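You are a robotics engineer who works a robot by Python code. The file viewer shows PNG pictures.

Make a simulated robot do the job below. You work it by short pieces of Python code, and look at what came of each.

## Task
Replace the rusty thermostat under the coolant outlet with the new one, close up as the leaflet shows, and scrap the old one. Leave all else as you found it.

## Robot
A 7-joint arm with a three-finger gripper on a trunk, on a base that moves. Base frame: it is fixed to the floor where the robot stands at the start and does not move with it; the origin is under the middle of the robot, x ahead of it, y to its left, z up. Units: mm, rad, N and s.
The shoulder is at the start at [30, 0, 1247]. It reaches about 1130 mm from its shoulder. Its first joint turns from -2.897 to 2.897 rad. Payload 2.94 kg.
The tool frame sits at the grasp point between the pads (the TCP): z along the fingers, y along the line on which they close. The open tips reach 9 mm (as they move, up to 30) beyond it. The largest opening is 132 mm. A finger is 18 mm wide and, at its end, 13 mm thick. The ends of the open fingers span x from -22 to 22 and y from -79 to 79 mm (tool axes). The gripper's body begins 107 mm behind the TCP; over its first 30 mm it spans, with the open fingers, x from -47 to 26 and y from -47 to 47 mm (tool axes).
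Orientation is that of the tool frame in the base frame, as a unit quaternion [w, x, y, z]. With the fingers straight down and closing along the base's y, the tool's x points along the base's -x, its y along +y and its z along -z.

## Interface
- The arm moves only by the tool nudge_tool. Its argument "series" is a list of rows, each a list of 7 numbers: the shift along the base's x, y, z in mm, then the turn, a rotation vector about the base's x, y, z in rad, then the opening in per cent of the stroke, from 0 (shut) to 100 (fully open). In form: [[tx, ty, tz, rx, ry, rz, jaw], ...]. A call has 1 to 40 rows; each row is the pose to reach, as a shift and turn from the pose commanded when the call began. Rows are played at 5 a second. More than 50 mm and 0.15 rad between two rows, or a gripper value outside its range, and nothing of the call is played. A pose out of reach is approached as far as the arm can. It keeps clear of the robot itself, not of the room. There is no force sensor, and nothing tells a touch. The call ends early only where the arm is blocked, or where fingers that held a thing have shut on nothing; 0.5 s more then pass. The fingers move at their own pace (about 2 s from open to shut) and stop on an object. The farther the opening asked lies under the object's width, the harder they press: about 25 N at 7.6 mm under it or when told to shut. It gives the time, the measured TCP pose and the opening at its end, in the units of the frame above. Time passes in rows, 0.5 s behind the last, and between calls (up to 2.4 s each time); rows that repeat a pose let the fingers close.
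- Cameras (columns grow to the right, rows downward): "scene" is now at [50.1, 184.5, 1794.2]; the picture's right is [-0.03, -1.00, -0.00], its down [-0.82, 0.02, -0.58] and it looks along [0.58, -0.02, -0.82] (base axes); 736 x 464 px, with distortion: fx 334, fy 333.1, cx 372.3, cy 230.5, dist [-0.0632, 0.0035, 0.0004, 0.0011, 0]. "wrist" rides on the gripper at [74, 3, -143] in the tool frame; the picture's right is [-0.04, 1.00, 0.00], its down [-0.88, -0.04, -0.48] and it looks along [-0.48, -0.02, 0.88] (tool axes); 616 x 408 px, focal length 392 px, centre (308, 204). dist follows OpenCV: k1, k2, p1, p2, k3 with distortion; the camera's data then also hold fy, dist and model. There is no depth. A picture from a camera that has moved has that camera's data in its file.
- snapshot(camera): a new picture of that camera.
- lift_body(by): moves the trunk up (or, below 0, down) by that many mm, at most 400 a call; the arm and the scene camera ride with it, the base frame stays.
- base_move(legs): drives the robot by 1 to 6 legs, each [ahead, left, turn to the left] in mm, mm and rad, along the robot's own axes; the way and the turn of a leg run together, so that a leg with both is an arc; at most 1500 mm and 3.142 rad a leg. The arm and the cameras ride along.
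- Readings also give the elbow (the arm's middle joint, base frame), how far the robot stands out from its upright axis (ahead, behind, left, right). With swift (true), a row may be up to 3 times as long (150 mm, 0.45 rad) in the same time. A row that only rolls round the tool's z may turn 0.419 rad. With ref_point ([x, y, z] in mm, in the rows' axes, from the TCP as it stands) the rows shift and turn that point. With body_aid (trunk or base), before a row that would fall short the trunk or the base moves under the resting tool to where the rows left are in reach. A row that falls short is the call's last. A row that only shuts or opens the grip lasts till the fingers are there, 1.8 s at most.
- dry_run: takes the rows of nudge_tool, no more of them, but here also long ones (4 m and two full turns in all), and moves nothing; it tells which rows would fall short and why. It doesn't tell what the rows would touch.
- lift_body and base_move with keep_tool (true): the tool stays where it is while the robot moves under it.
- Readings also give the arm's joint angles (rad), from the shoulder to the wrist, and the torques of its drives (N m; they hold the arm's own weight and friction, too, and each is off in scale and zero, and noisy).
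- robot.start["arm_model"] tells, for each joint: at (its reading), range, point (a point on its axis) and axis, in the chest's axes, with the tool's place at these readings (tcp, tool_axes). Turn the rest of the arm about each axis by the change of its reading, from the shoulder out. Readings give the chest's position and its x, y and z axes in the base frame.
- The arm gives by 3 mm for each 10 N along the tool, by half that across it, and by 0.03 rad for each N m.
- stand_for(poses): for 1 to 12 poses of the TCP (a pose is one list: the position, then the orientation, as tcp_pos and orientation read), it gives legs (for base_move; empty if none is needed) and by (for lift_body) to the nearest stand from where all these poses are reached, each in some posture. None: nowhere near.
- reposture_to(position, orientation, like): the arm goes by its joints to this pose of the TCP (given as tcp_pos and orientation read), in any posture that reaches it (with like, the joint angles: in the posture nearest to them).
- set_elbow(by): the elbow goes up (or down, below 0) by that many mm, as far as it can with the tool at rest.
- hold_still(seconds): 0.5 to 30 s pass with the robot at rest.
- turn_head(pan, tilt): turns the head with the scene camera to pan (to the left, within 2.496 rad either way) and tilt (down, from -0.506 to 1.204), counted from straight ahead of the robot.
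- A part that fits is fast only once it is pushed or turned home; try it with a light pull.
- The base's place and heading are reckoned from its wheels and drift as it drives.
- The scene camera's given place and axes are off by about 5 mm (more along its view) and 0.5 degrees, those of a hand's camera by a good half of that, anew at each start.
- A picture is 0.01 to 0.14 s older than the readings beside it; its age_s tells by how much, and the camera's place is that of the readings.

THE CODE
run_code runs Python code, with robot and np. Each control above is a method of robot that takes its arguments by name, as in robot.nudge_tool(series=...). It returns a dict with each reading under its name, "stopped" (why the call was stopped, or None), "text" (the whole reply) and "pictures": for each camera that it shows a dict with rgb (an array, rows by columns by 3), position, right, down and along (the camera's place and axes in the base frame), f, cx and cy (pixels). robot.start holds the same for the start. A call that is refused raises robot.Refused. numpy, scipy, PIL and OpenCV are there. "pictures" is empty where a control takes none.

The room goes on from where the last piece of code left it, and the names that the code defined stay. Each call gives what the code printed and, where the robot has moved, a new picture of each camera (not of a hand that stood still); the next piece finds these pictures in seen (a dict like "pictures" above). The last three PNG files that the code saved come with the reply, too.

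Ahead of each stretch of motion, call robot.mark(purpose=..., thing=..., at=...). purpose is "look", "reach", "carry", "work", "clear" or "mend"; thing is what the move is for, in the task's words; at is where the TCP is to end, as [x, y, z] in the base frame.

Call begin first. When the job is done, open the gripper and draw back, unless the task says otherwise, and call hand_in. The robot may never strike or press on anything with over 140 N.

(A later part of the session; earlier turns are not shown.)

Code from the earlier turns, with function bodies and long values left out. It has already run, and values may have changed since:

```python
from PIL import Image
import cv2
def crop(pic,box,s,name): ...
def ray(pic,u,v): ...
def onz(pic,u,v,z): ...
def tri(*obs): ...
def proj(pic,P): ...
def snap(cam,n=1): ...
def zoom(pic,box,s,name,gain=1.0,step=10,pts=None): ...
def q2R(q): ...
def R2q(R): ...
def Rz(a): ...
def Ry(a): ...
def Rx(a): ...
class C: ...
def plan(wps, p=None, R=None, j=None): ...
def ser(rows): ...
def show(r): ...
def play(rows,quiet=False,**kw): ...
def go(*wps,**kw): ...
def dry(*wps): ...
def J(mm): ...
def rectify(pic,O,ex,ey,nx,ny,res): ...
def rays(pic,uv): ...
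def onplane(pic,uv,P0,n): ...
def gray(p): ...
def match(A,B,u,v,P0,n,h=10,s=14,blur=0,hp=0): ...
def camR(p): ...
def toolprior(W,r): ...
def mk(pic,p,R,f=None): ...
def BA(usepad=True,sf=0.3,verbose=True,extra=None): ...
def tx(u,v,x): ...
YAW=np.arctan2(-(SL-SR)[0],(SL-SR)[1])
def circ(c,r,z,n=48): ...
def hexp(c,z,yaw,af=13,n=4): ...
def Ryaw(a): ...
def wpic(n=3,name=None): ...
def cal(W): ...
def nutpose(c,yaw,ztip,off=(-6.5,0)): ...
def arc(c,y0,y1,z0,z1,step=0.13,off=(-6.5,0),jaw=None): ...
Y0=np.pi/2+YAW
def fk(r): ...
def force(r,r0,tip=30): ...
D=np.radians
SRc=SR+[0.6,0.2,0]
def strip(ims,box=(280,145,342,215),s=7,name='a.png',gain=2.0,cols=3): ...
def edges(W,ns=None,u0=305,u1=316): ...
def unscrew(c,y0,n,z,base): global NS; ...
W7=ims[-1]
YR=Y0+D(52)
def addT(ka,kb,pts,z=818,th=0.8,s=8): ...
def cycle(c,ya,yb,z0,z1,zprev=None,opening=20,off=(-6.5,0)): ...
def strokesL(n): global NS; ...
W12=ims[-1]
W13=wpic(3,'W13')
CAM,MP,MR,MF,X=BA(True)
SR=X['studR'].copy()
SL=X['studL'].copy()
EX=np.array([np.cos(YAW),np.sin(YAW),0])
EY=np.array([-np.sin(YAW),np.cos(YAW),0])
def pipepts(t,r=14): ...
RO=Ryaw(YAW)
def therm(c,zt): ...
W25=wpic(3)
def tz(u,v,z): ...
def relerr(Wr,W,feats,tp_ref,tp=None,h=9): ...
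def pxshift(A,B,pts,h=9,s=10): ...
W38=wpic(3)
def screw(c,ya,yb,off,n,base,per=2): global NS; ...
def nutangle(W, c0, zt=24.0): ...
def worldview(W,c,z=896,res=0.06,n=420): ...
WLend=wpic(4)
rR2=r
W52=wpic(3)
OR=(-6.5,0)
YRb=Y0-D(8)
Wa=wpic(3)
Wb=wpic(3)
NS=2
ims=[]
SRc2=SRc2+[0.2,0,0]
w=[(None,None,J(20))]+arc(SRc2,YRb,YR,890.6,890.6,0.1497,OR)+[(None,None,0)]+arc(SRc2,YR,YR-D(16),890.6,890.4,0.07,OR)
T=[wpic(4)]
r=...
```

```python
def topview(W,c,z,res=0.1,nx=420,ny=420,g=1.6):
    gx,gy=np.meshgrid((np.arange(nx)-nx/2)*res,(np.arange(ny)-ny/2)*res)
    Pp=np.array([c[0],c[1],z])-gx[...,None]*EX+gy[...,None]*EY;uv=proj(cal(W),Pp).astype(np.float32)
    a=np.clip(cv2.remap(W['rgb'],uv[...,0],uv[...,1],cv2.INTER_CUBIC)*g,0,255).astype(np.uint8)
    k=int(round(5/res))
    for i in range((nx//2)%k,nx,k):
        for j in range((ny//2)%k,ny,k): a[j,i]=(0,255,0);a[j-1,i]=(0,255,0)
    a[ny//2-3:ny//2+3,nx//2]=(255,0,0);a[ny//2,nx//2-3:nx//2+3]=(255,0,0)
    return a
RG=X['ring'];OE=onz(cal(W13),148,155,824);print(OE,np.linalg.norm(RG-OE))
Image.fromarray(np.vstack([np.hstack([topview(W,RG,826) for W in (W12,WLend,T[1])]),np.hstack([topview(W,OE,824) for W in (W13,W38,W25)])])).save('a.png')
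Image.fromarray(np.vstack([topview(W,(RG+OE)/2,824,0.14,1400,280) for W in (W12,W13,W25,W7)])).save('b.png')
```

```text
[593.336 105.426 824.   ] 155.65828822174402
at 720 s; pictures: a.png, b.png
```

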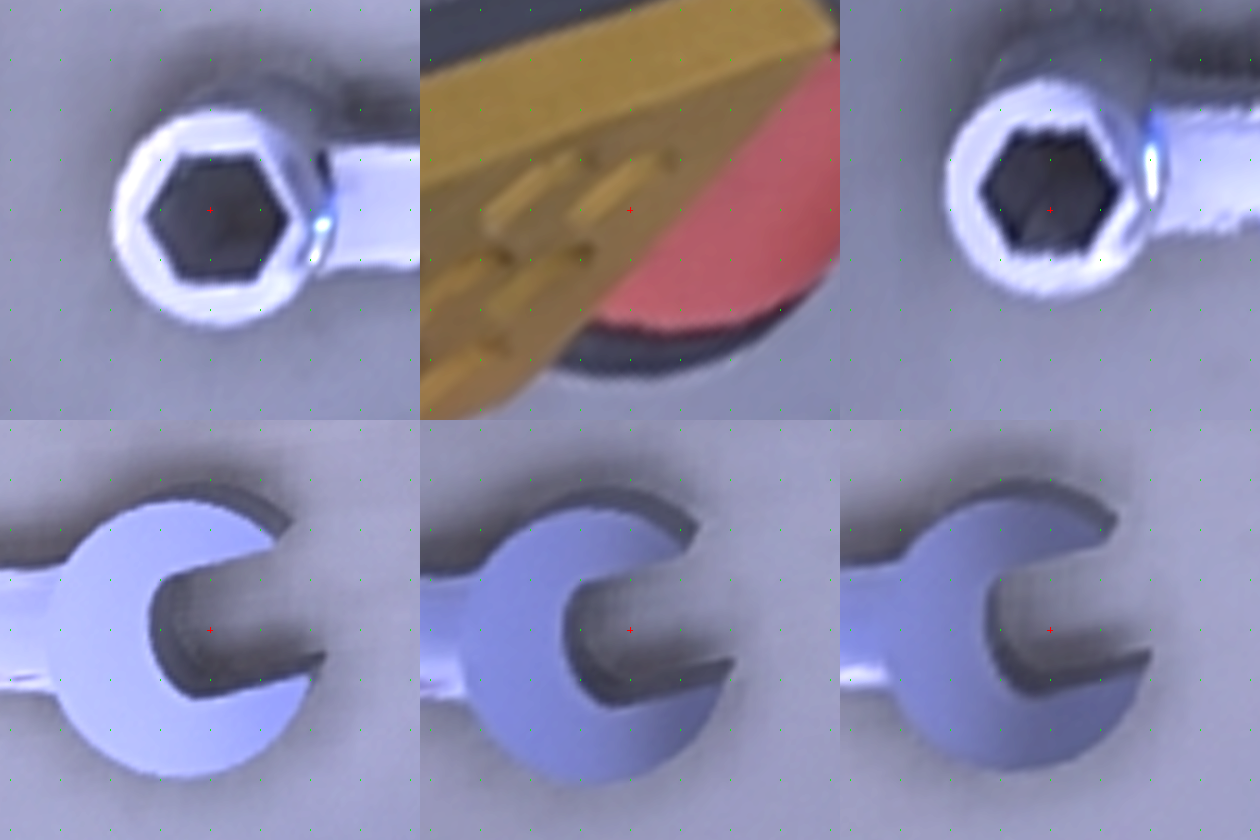

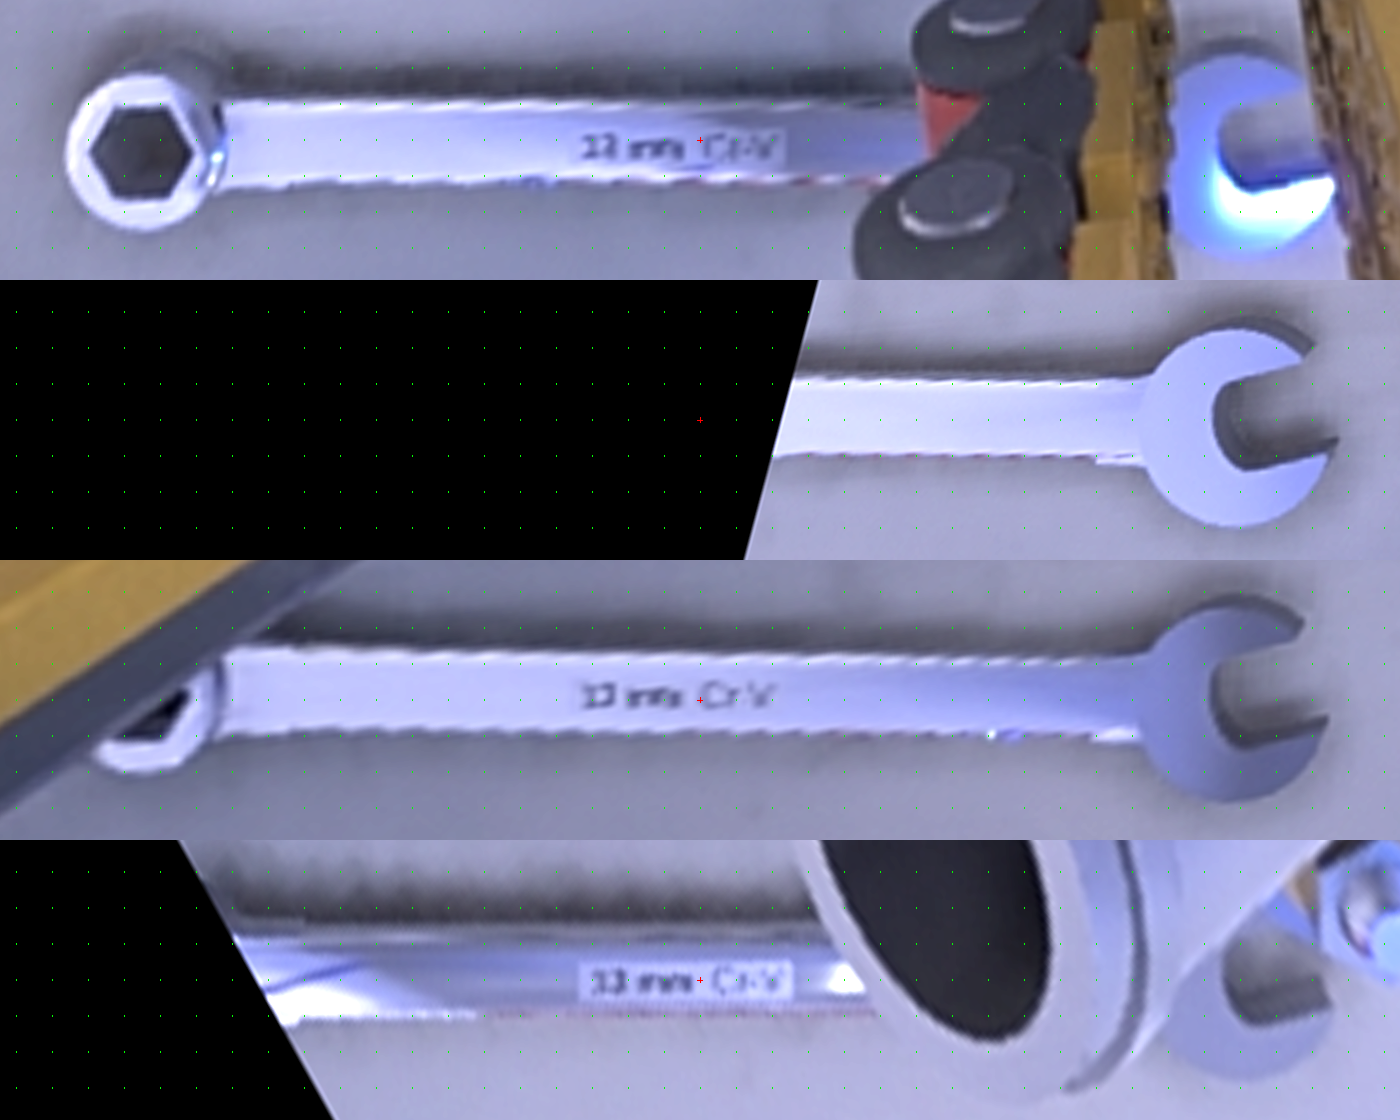

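```python
robot.mark(purpose='clear',thing='right nut',at=list(C.p+[0,0,30]))
r=go((None,None,J(20)),quiet=True);WRend=wpic(4)
LW=65
pw=np.array([RG[0],RG[1]+0.2,849.5])-EX*LW
robot.mark(purpose='reach',thing='wrench',at=list(pw))
r=go((C.p+[0,0,18],None,None,9),([588,-58,964],Ryaw(Y0+D(12)),J(24),26),([570,-10,974],Ryaw(Y0-D(12)),None,40),([585,55,972],Ryaw(Y0-D(40)),None,40),([650,96,935],Ryaw(YAW+D(18)),None,36),(pw+[-4,0,40],RO,None,28),(pw+[0,0,18],None,None,12),(pw+[0,0,6],None,None,6));rw=r
W53=wpic(4)
zoom(W53,(250,0,380,320),4,'a.png',1.6,20,pts=proj(cal(W53),np.r_[circ(RG,11,828,24),[RG+[0,0,2],OE]]))
```

```text
t 726.3 stop None tcp [683.5, 102.7, 857.3] err [-0.4  1.4  1.8] [0.002 0.002 0.003] w 24.0
   q [-0.154, 0.721, 0.571, 1.208, 0.005, 0.635, 0.188] tau [0.17, -33.82, -21.74, -7.81, -0.11, -0.12, -0.11]
at 726 s; pictures: scene, wrist, a.png
```

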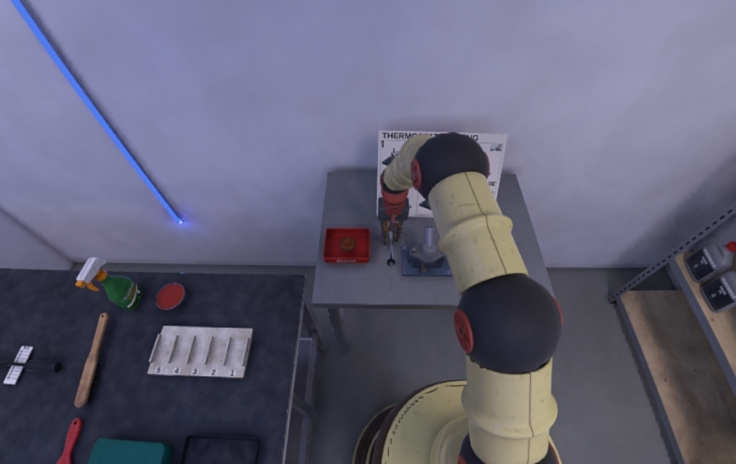

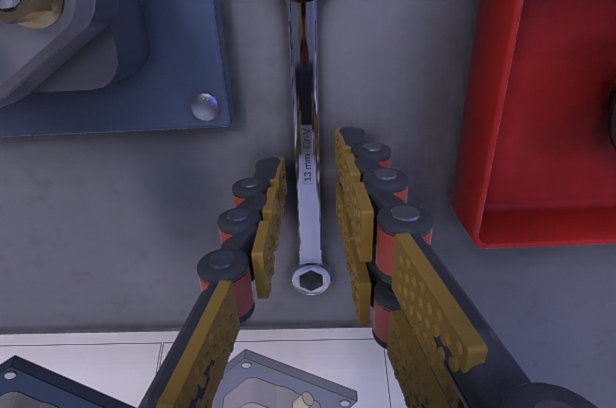

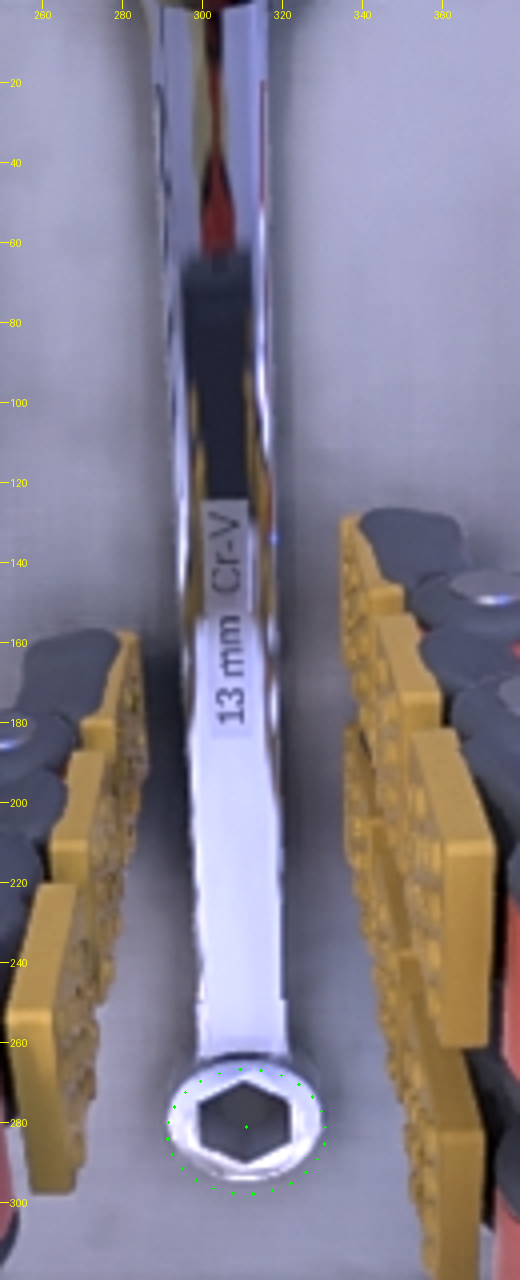

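```python
r=go((pw+[0,-0.8,-0.3],None,None,3));F=force(r,rw);print(F)
if F[2]>3: r=go((C.p+[0,0,F[2]*0.3+0.3],None,None))
r=go((None,None,0));print(force(r,rw));W54=wpic(4);WRpose=(C.p.copy(),C.R)
ring_tool=lambda W: None
robot.mark(purpose='carry',thing='wrench',at=[SL[0]-LW,SL[1]+3,920])
r=go((C.p+[0,0,8],None,None,4),(C.p+[0,0,30],None,None,11));print(force(r,rw));W55=wpic(4)
strip([W53,W54,W55],box=(270,0,350,310),s=4,name='c.png',gain=1.5)
strip([W53,W54,W55],box=(285,255,340,310),s=9,name='a.png',gain=1.3)
```

```text
t 727.1 stop None tcp [684.4, 101.8, 850.3] err [0.5 1.3 1.1] [ 0.002 -0.     0.003] w 24.0
   q [-0.15, 0.735, 0.571, 1.199, 0.005, 0.63, 0.187] tau [-0.66, -33.34, -22.39, -8.05, -0.18, -0.15, -0.06]
[-0.163 -0.56  -0.165]
t 728.3 stop None tcp [683.5, 101.5, 850.3] err [-0.4  1.   1.1] [0.002 0.002 0.003] w 12.0
   q [-0.152, 0.735, 0.572, 1.201, 0.003, 0.628, 0.188] tau [-0.07, -33.71, -22.44, -7.2, -0.13, 0.04, -0.1]
[ 0.684 -0.053 -0.878]
t 729.6 stop None tcp [682.7, 101.4, 878.2] err [-1.2  0.9 -1. ] [0.002 0.002 0.003] w 12.0
   q [-0.154, 0.686, 0.564, 1.227, 0.003, 0.66, 0.19] tau [-0.6, -33.4, -23.84, -8.55, -0.16, 0.08, -0.14]
[ 0.334 -0.465 -2.369]
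at 730 s; pictures: scene, wrist, c.png, a.png
```

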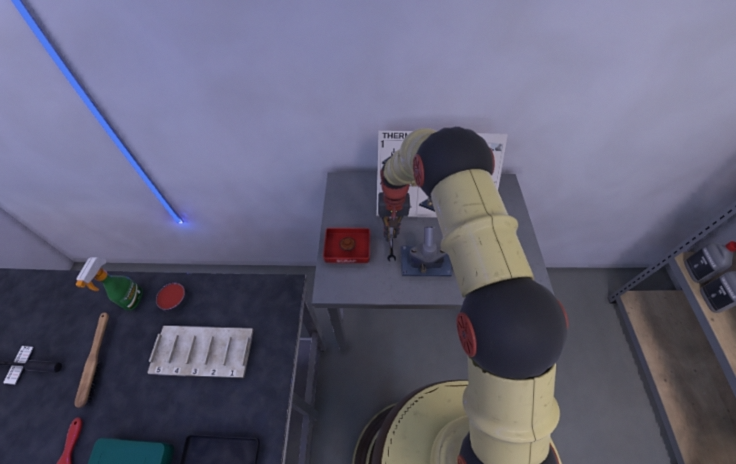

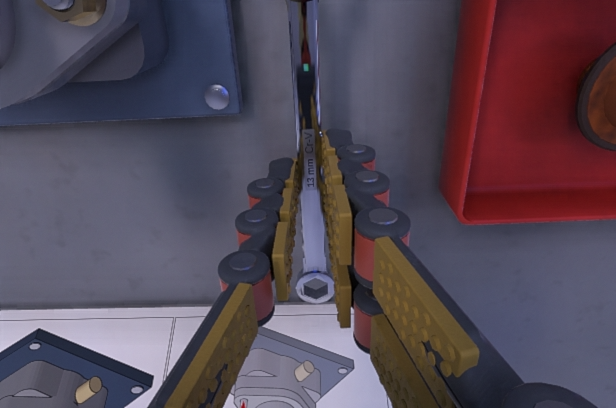

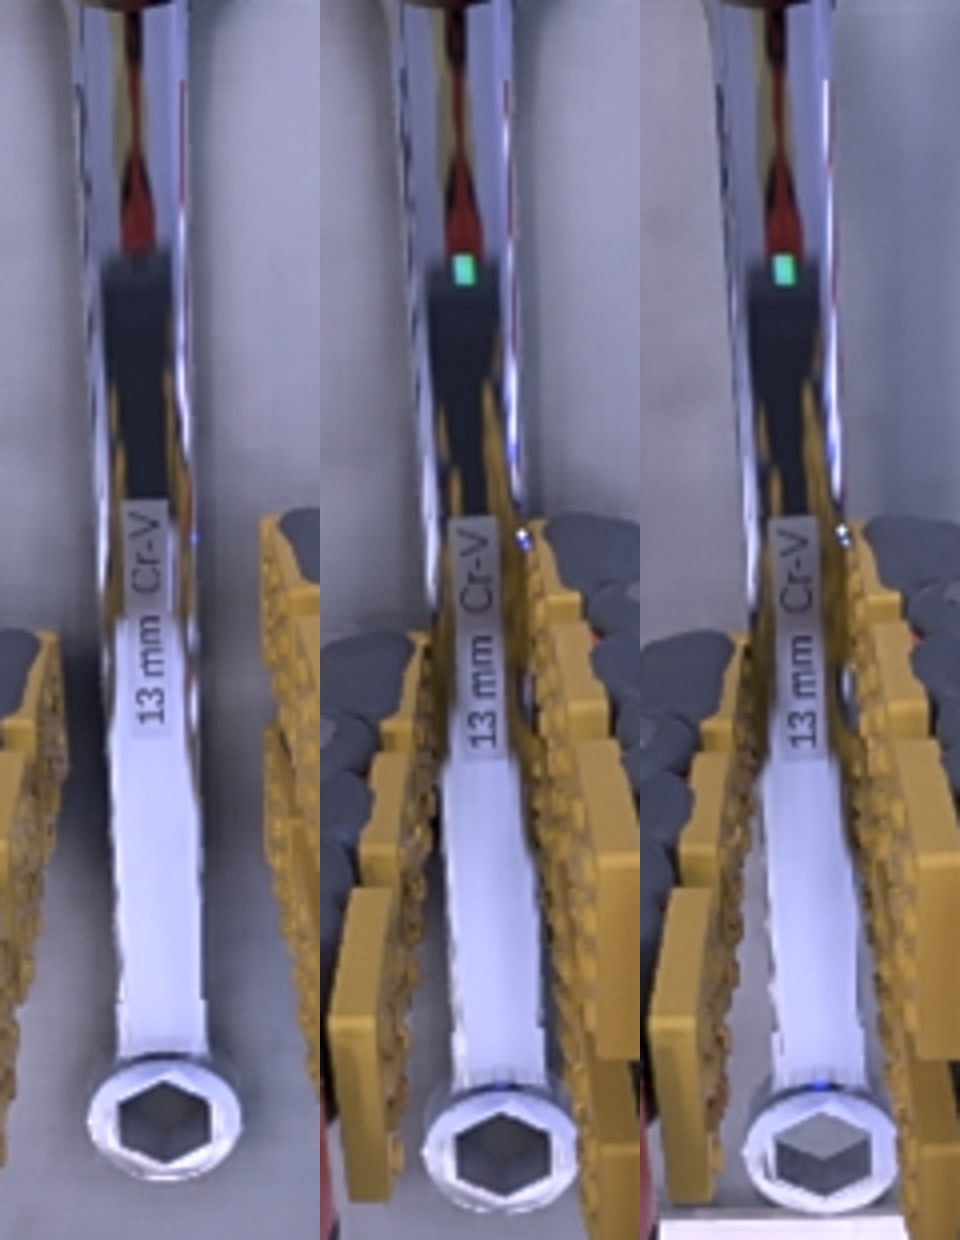

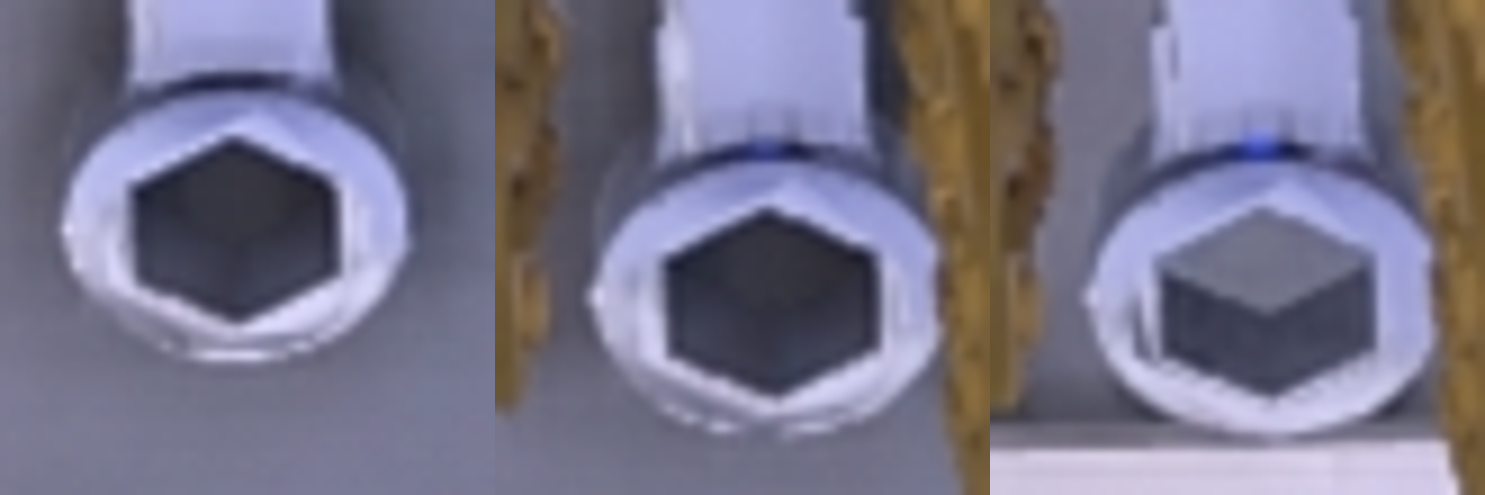

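```python
RT=tz(315.4,288,23);print(RT,tz(303.3,288,23),tz(327.5,288,23),W54['tR'].inv().apply([RG[0],RG[1],827]-W54['tp']))
RB=np.array([RT[0],RT[1],31.3])
def wpose(c,yaw,zb):
    R=Ryaw(yaw);return np.array([c[0],c[1],zb])-R.apply(RB),R
ya=YAW-D(14.5)
pe,R=wpose(SL,ya,903)
robot.mark(purpose='carry',thing='wrench',at=list(pe-[0,0,13]))
r=go(([670,103,920],RO,None,22),([610,103,948],RO,None,34),([555,85,950],Ryaw(ya+D(5)),None,30),(pe+[0,3,11],R,None,20),(pe,R,None,4));rW=r
W56=wpic(4)
def hexv(c,z,cornerdir): return hexp(c,z,cornerdir-np.pi/6)
def ringshow(W,c,name,cd):
    zoom(W,(280,240,350,315),12,name,1.5,5,pts=proj(cal(W),np.r_[hexv(c,896,cd),circ(c,3.1,899.5,16),circ(c,9,886.5,24)]))
ringshow(W56,SL,'a.png',ya)
print(W56['tp']+W56['tR'].apply(RB)-SL)
```

```text
[-64.13    0.305  23.   ] [-63.814  -6.245  23.   ] [-64.445   6.857  23.   ] [-64.854  -0.455  22.586]
t 732.0 stop None tcp [538.3, 56.3, 935.1] err [-0.1  0.7  0.8] [-0.006  0.001  0.003] w 12.0
   q [-0.112, 0.283, 0.709, 1.655, -0.009, 0.492, 0.414] tau [-0.66, -25.34, -19.94, -6.32, -0.21, -0.19, -0.06]
[0.029 1.487 4.553]
at 732 s; pictures: scene, wrist, a.png
```

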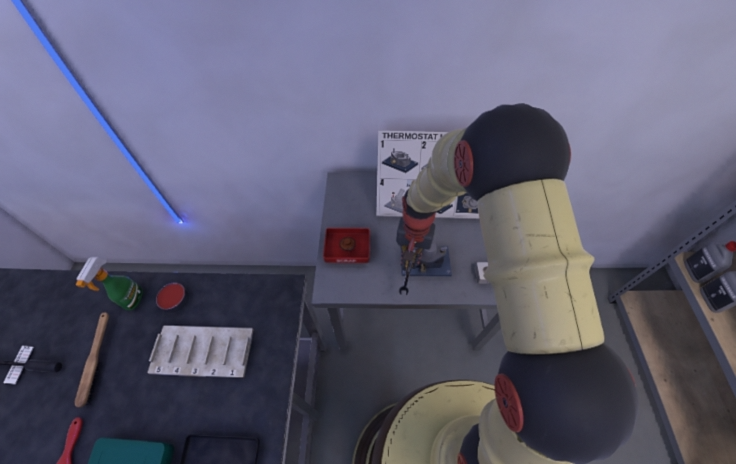

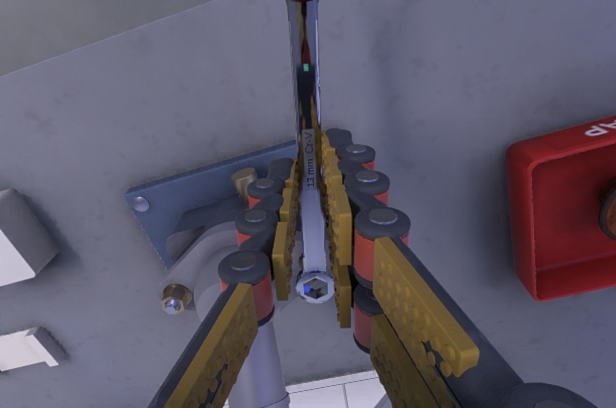

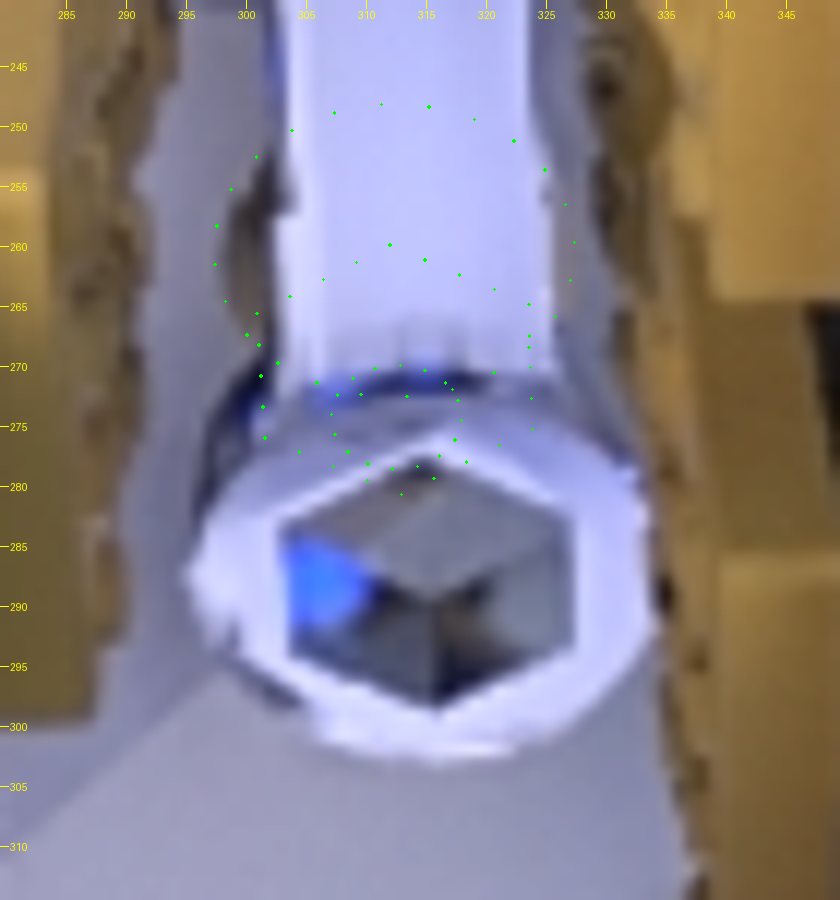

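```python
print(proj(cal(W56),np.array([SR,X['riv2']])))
cL=SL+[0,-0.7,0]
r=go((wpose(cL,ya,894)[0],None,None,2));F=force(r,rW);print(F)
W57=wpic(4);print(W57['tp']+W57['tR'].apply(RB)-SL)
ringshow(W57,SL,'a.png',ya)
zoom(W57,(120,190,220,330),7,'b.png',1.6,10,pts=proj(cal(W57),np.array([SR,X['riv2']])))
```

```text
[[169.066 309.488]
 [140.255 202.432]]
t 733.3 stop None tcp [539.7, 54.5, 926.8] err [ 1.3 -0.4  1.5] [-0.005 -0.007  0.005] w 12.0
   q [-0.11, 0.295, 0.716, 1.649, -0.012, 0.471, 0.41] tau [0.66, -23.29, -18.28, -5.76, -0.11, 0.28, -0.08]
[0.966 1.267 2.059]
[ 1.035 -0.03  -3.076]
at 733 s; pictures: scene, wrist, a.png, b.png
```

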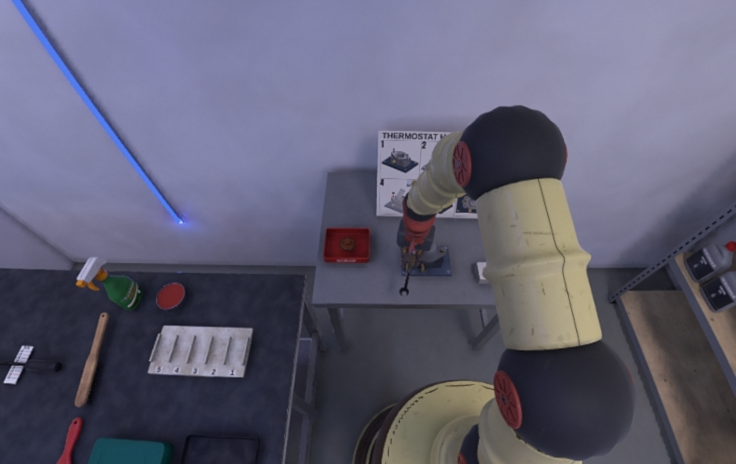

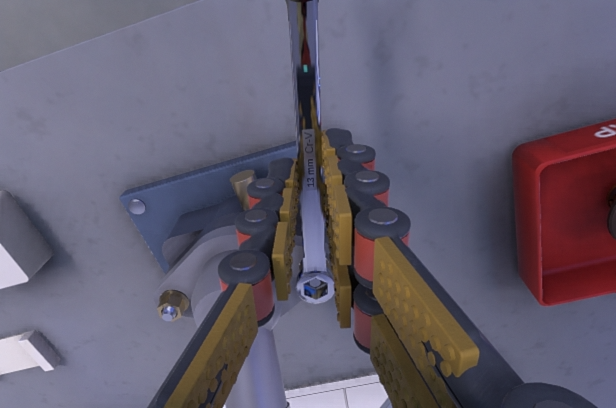

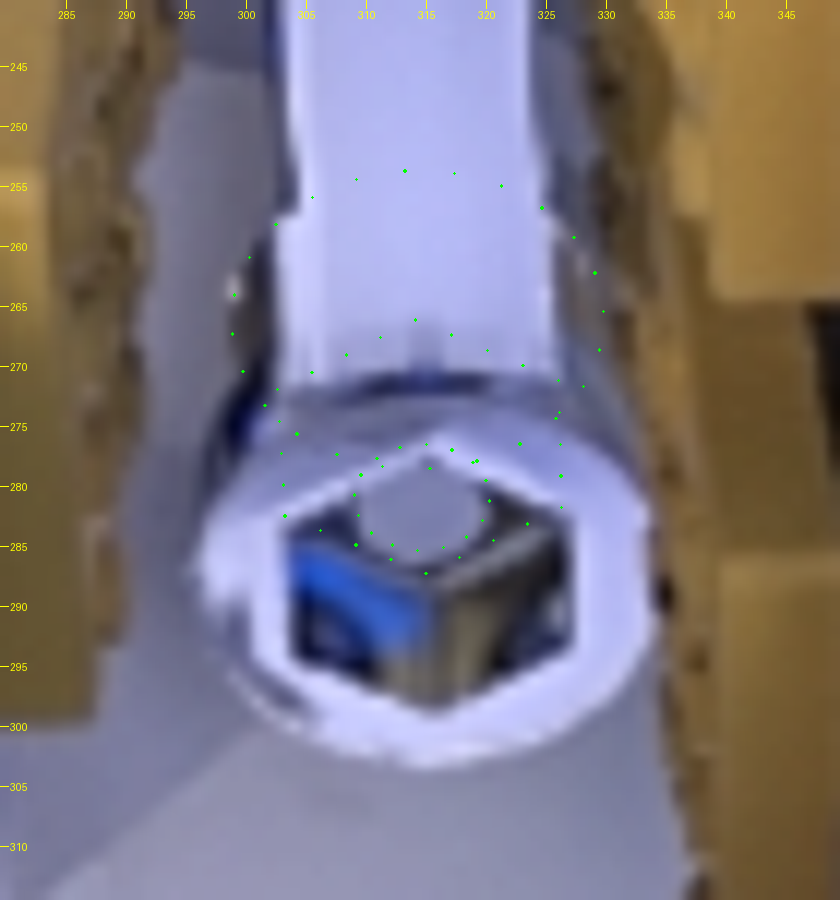

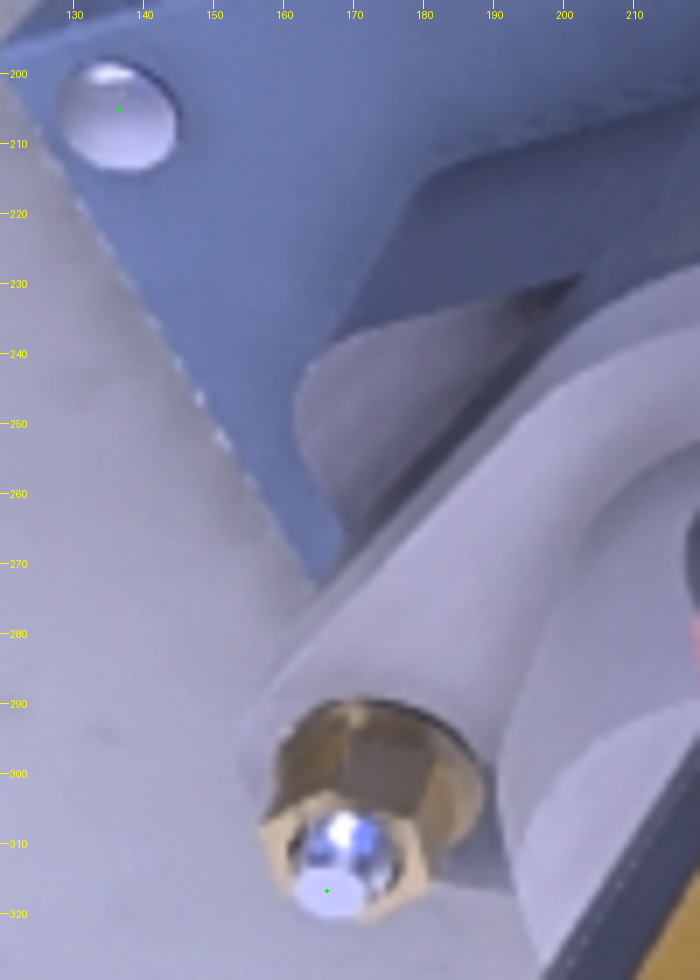

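```python
def warc(c,y0,y1,z0,z1,step=D(2)):
    n=max(1,int(np.ceil(abs(y1-y0)/step-1e-6)));return [(*wpose(c,y0+(y1-y0)*i/n,z0+(z1-z0)*i/n),None,50,0.4) for i in range(1,n+1)]
def wrench6(r,r0):
    # force at the ring and torque about the nut's axis, from the drives' torques
    pts,ax,t,Tm=fk(r);t=t+RB@Tm
    A=np.c_[np.cross(ax,t-pts)/1000,ax[:,2]]
    d=np.array(r['joint torques'])-r0['joint torques'];w=1/np.array([.5,.7,.5,.4,.15,.15,.06])
    return -np.linalg.lstsq(A*w[:,None],d*w,rcond=None)[0]
WS=[]
def wstep(c,dy,z,base,ref,step=D(2)):
    global wy,wz
    r=go(*warc(c,wy,wy+D(dy),wz,z,step),quiet=True);wy+=D(dy);wz=z
    W=wpic(3);WS.append(W);F=wrench6(r,base);e=W['tp']+W['tR'].apply(RB)-[ref[0],ref[1],0]
    print(round(np.degrees(wy-YAW),1),'w',r['gripper_width'],'F,T',np.round(F,2),'ring',np.round(e,1),'t7',r['joint torques'][6],'px',pxshift(W55,W,[(314,270)],h=9,s=6)[0,2:4].round(1))
    return F,e
wy=ya;wz=894
robot.mark(purpose='work',thing='left nut (with the wrench)',at=list(wpose(cL,YAW-D(55),890)[0]))
for i in range(7):
    F,e=wstep(cL,-5,892.8,rW,SL)
    if e[2]<894.3 or abs(F[3])>0.4 or np.abs(F[:3]).max()>9: break
strip(WS[-6:],box=(288,258,342,310),s=8,gain=1.5)
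```

```text
-19.5 w 12.0 F,T [ 0.18 -0.26  1.84 -0.07] ring [  1.3  -0.3 894. ] t7 -0.16 px [0.6 2.4]
at 735 s; pictures: scene, wrist, a.png
```

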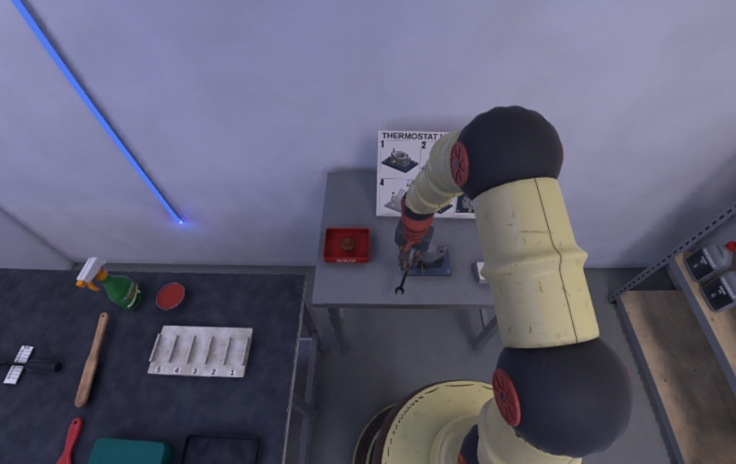

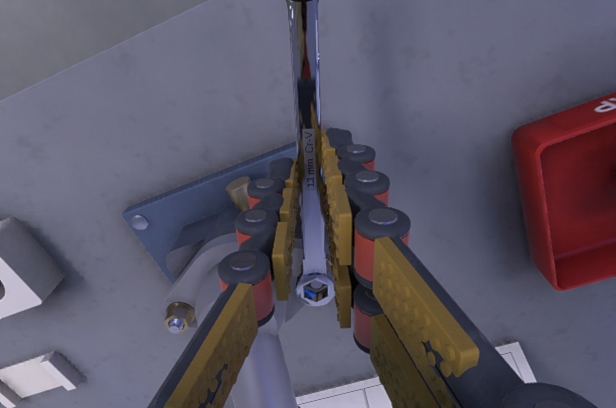

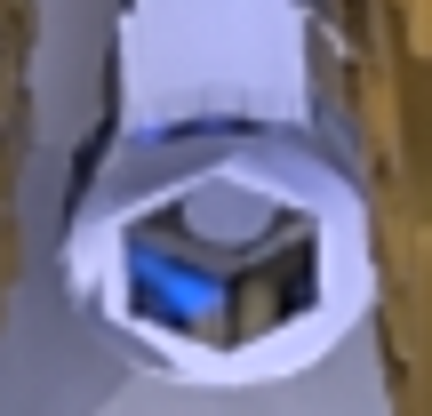

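```python
for i in range(3):
    F,e=wstep(cL-[0.3,0,0],-25/3,892.8,rW,SL,D(2.8))
    if abs(F[3])>0.4 or np.abs(F[:3]).max()>9: break
strip(WS[-3:],box=(288,258,342,310),s=8,gain=1.5)
ringshow(WS[-1],SL,'b.png',ya)
```

```text
-27.8 w 12.0 F,T [ 0.52  2.26  1.48 -0.01] ring [ -0.1  -0.3 893.3] t7 0.08 px [0.8 2.2]
-36.2 w 11.5 F,T [-0.3  -0.38  0.75 -0.04] ring [  0.7   0.2 893.3] t7 -0.14 px [1.3 2.5]
-44.5 w 11.5 F,T [ 0.28 -0.29 -1.16 -0.07] ring [ -0.9   0.6 893.5] t7 -0.15 px [0.6 2.2]
at 737 s; pictures: scene, wrist, a.png, b.png
```

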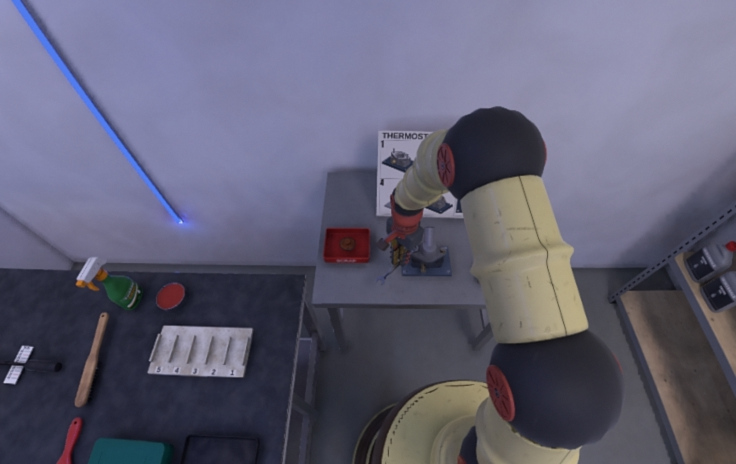

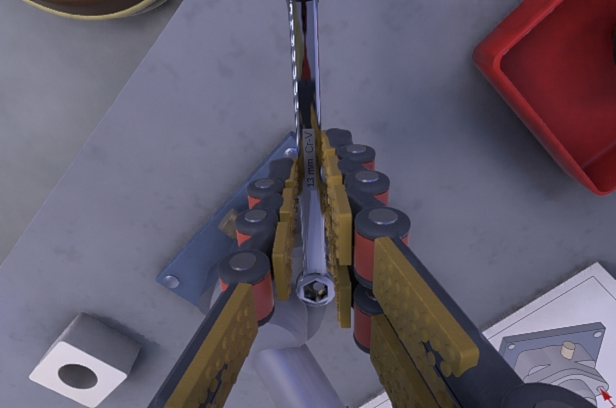

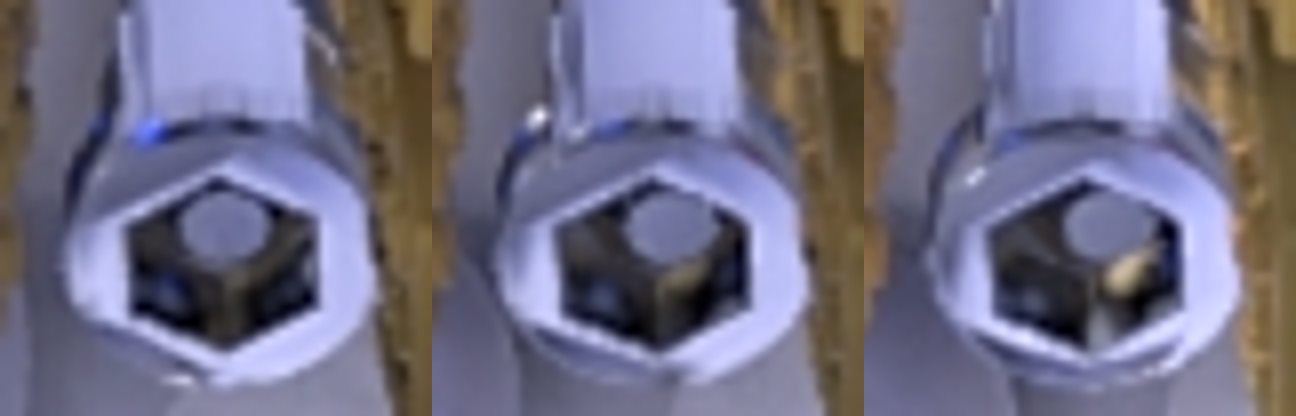

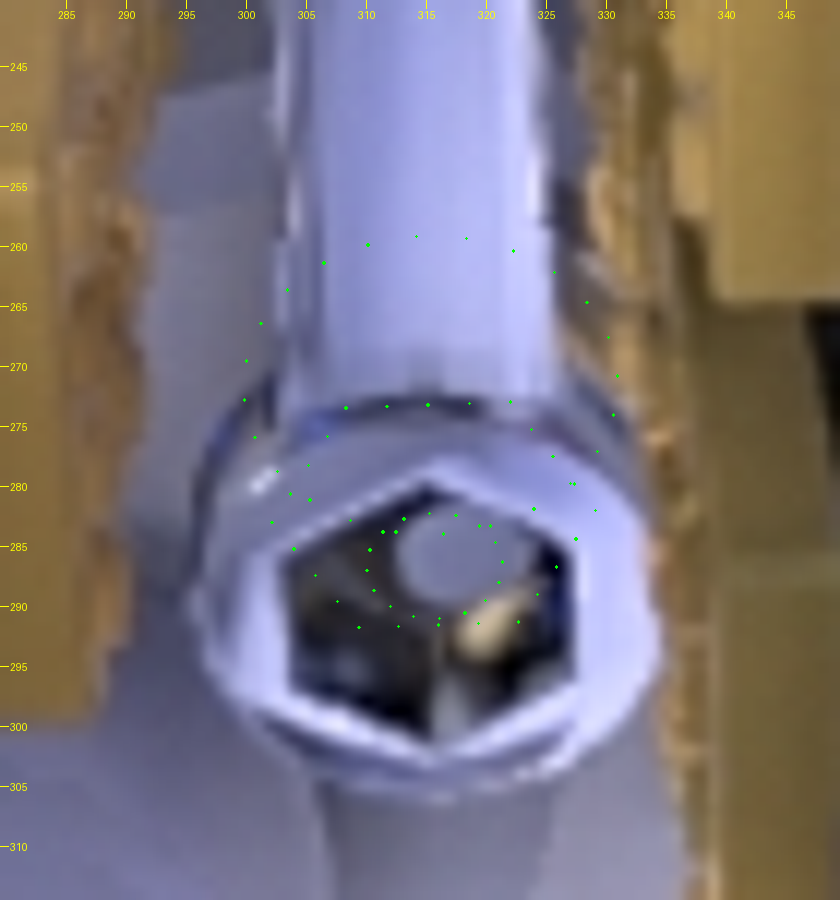

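```python
cL=cL-[0.3,0,0]+C.R.apply([0,1.0,0])
F,e=wstep(cL,0,892,rW,SL)
ringshow(WS[-1],SL,'b.png',ya)
```

```text
-44.5 w 11.5 F,T [ 0.46 -0.19 -1.51 -0.07] ring [ -0.1   0.7 893.1] t7 -0.15 px [-0.   2.2]
at 738 s; pictures: scene, wrist, b.png
```

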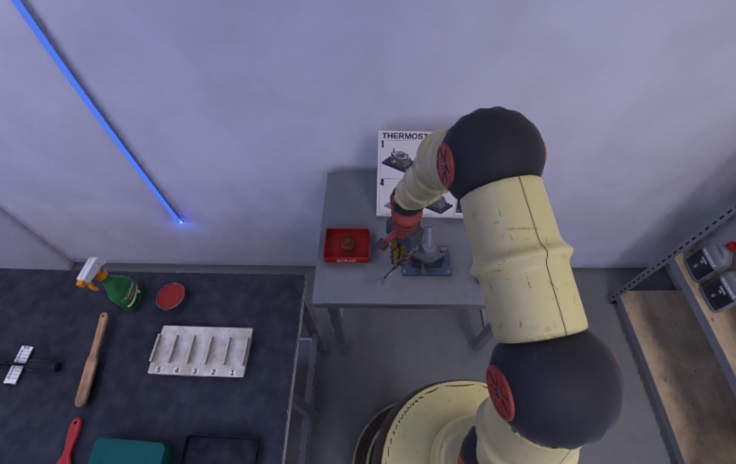

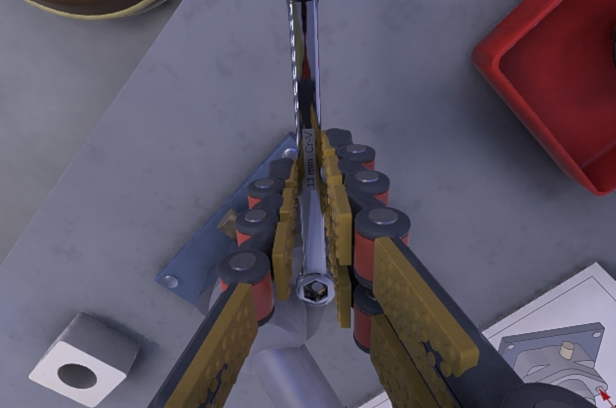

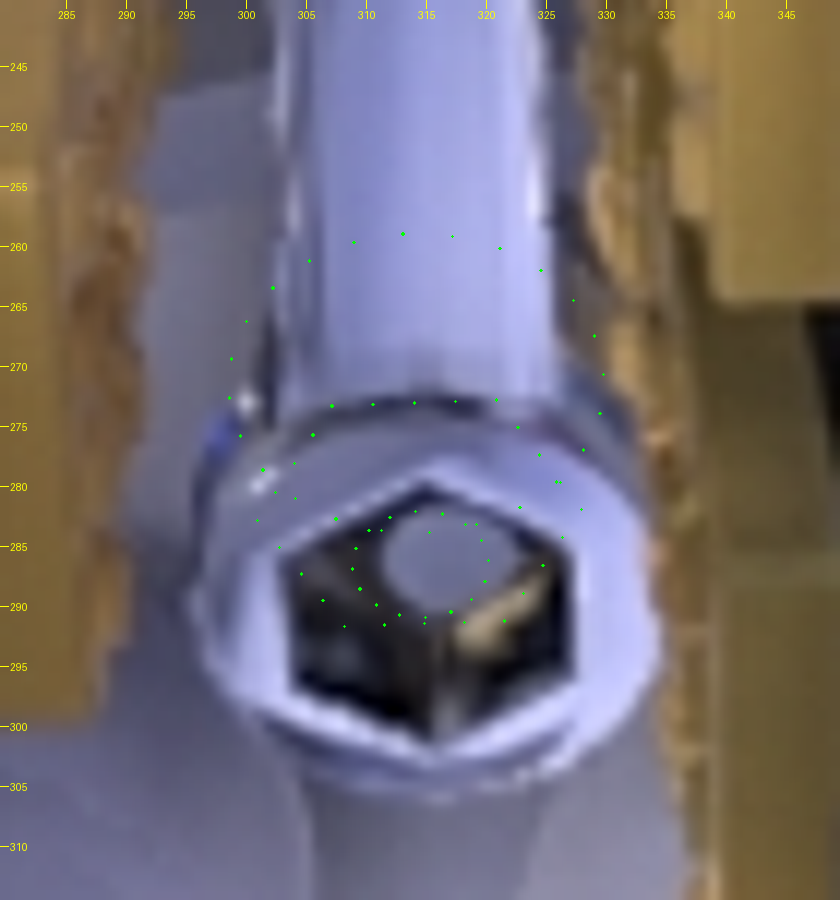

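```python
cL=cL+C.R.apply([0,0.4,0])
F,e=wstep(cL,0,890,rW,SL)
if pxshift(W55,WS[-1],[(314,270)],h=9,s=6)[0,3]<2.9 and F[2]<1: F,e=wstep(cL,0,887.5,rW,SL)
ringshow(WS[-1],SL,'b.png',ya)
strip(WS[-3:],box=(288,258,342,312),s=8,gain=1.5)
```

```text
-44.5 w 11.8 F,T [-0.1  -0.71  2.32 -0.03] ring [ -0.1   0.9 893.1] t7 -0.14 px [-0.3  2.7]
at 738 s; pictures: scene, wrist, b.png, a.png
```

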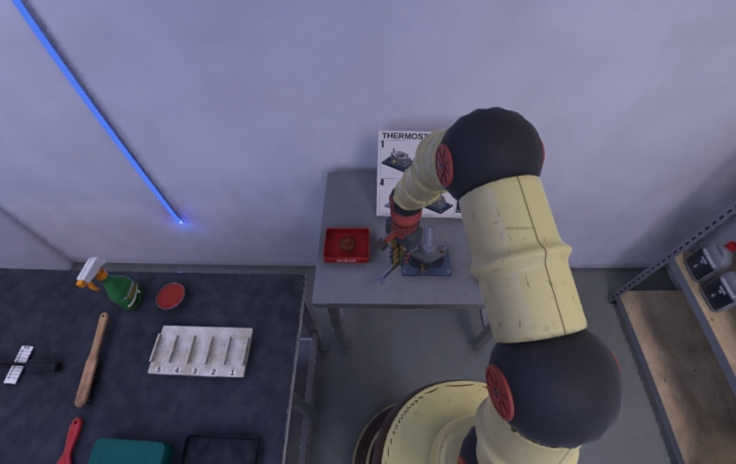

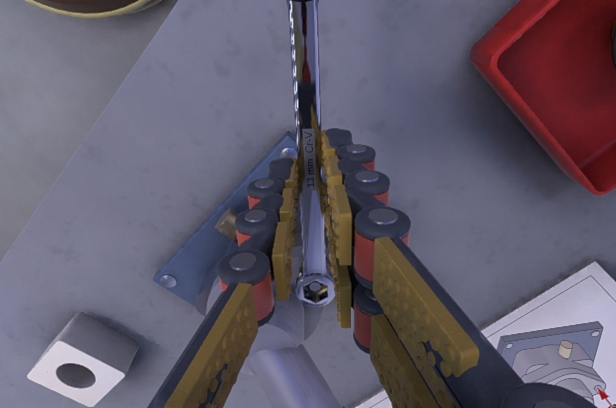

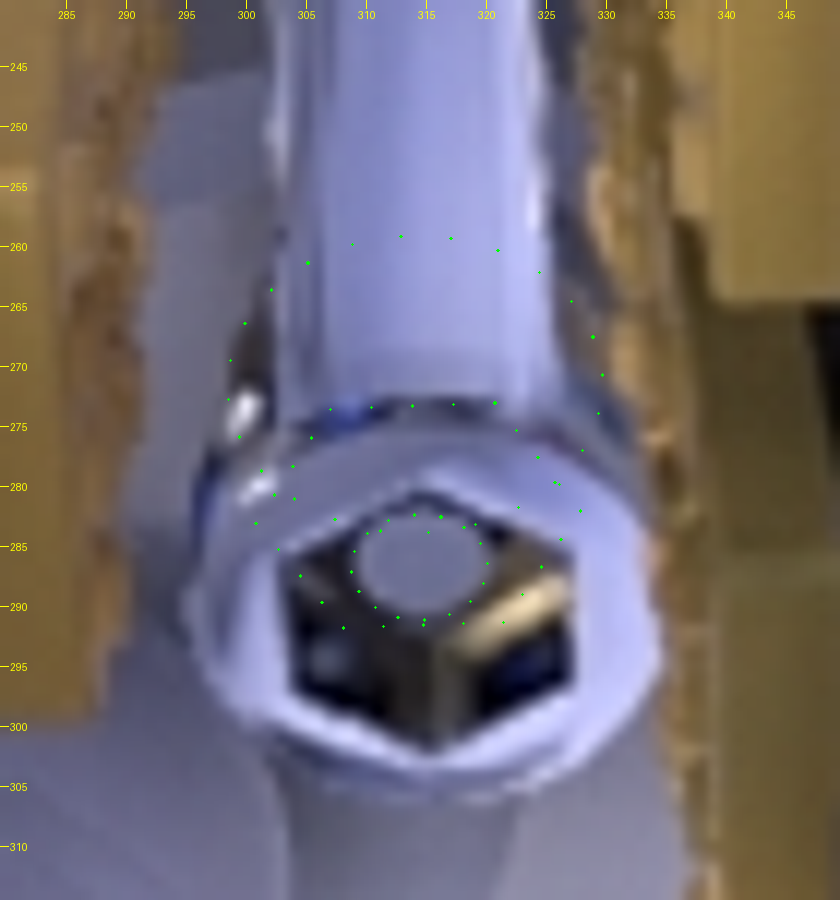

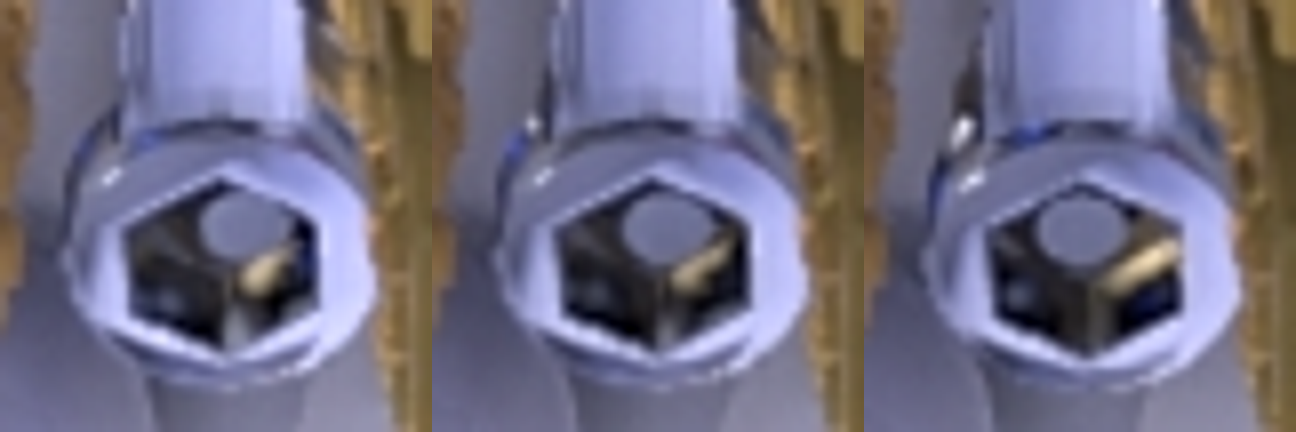

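```python
w=[]
for dy,dx,dl in ((-1.5,0.5,-0.2),(-3,-0.5,-0.2),(-1.5,0.6,-0.4),(0,-0.6,-0.3),(1.5,0.6,-0.2),(3,-0.5,-0.3),(1.5,0.3,-0.3),(0,0,-0.3)):
    w.append((*wpose(cL+C.R.apply([dx,dl,0]),wy+D(dy),890),None,50,0.4))
cL=cL+C.R.apply([0,-0.3,0])
def wlook(base,ref):
    r=C.r;W=wpic(3);WS.append(W);F=wrench6(r,base);e=W['tp']+W['tR'].apply(RB)-[ref[0],ref[1],0]
    print(round(np.degrees(wy-YAW),1),'w',r['gripper_width'],'F,T',np.round(F,2),'ring',np.round(e,1),'t7',r['joint torques'][6],'px',pxshift(W55,W,[(314,270)],h=9,s=8)[0,2:4].round(1))
    return F,e
r=go(*w);wlook(rW,SL)
ringshow(WS[-1],SL,'b.png',ya)
```

```text
t 740.2 stop None tcp [556.7, 86.1, 921.4] err [0.4 2.2 0.1] [-0.002  0.001 -0.001] w 11.8
   q [-0.162, 0.349, 0.695, 1.588, -0.005, 0.506, 0.988] tau [-0.02, -24.83, -19.26, -6.19, -0.07, -0.25, -0.16]
-44.5 w 11.8 F,T [-0.49  0.18  1.72 -0.05] ring [  1.    2.1 890.3] t7 -0.16 px [0.3 4.8]
at 740 s; pictures: scene, wrist, b.png
```

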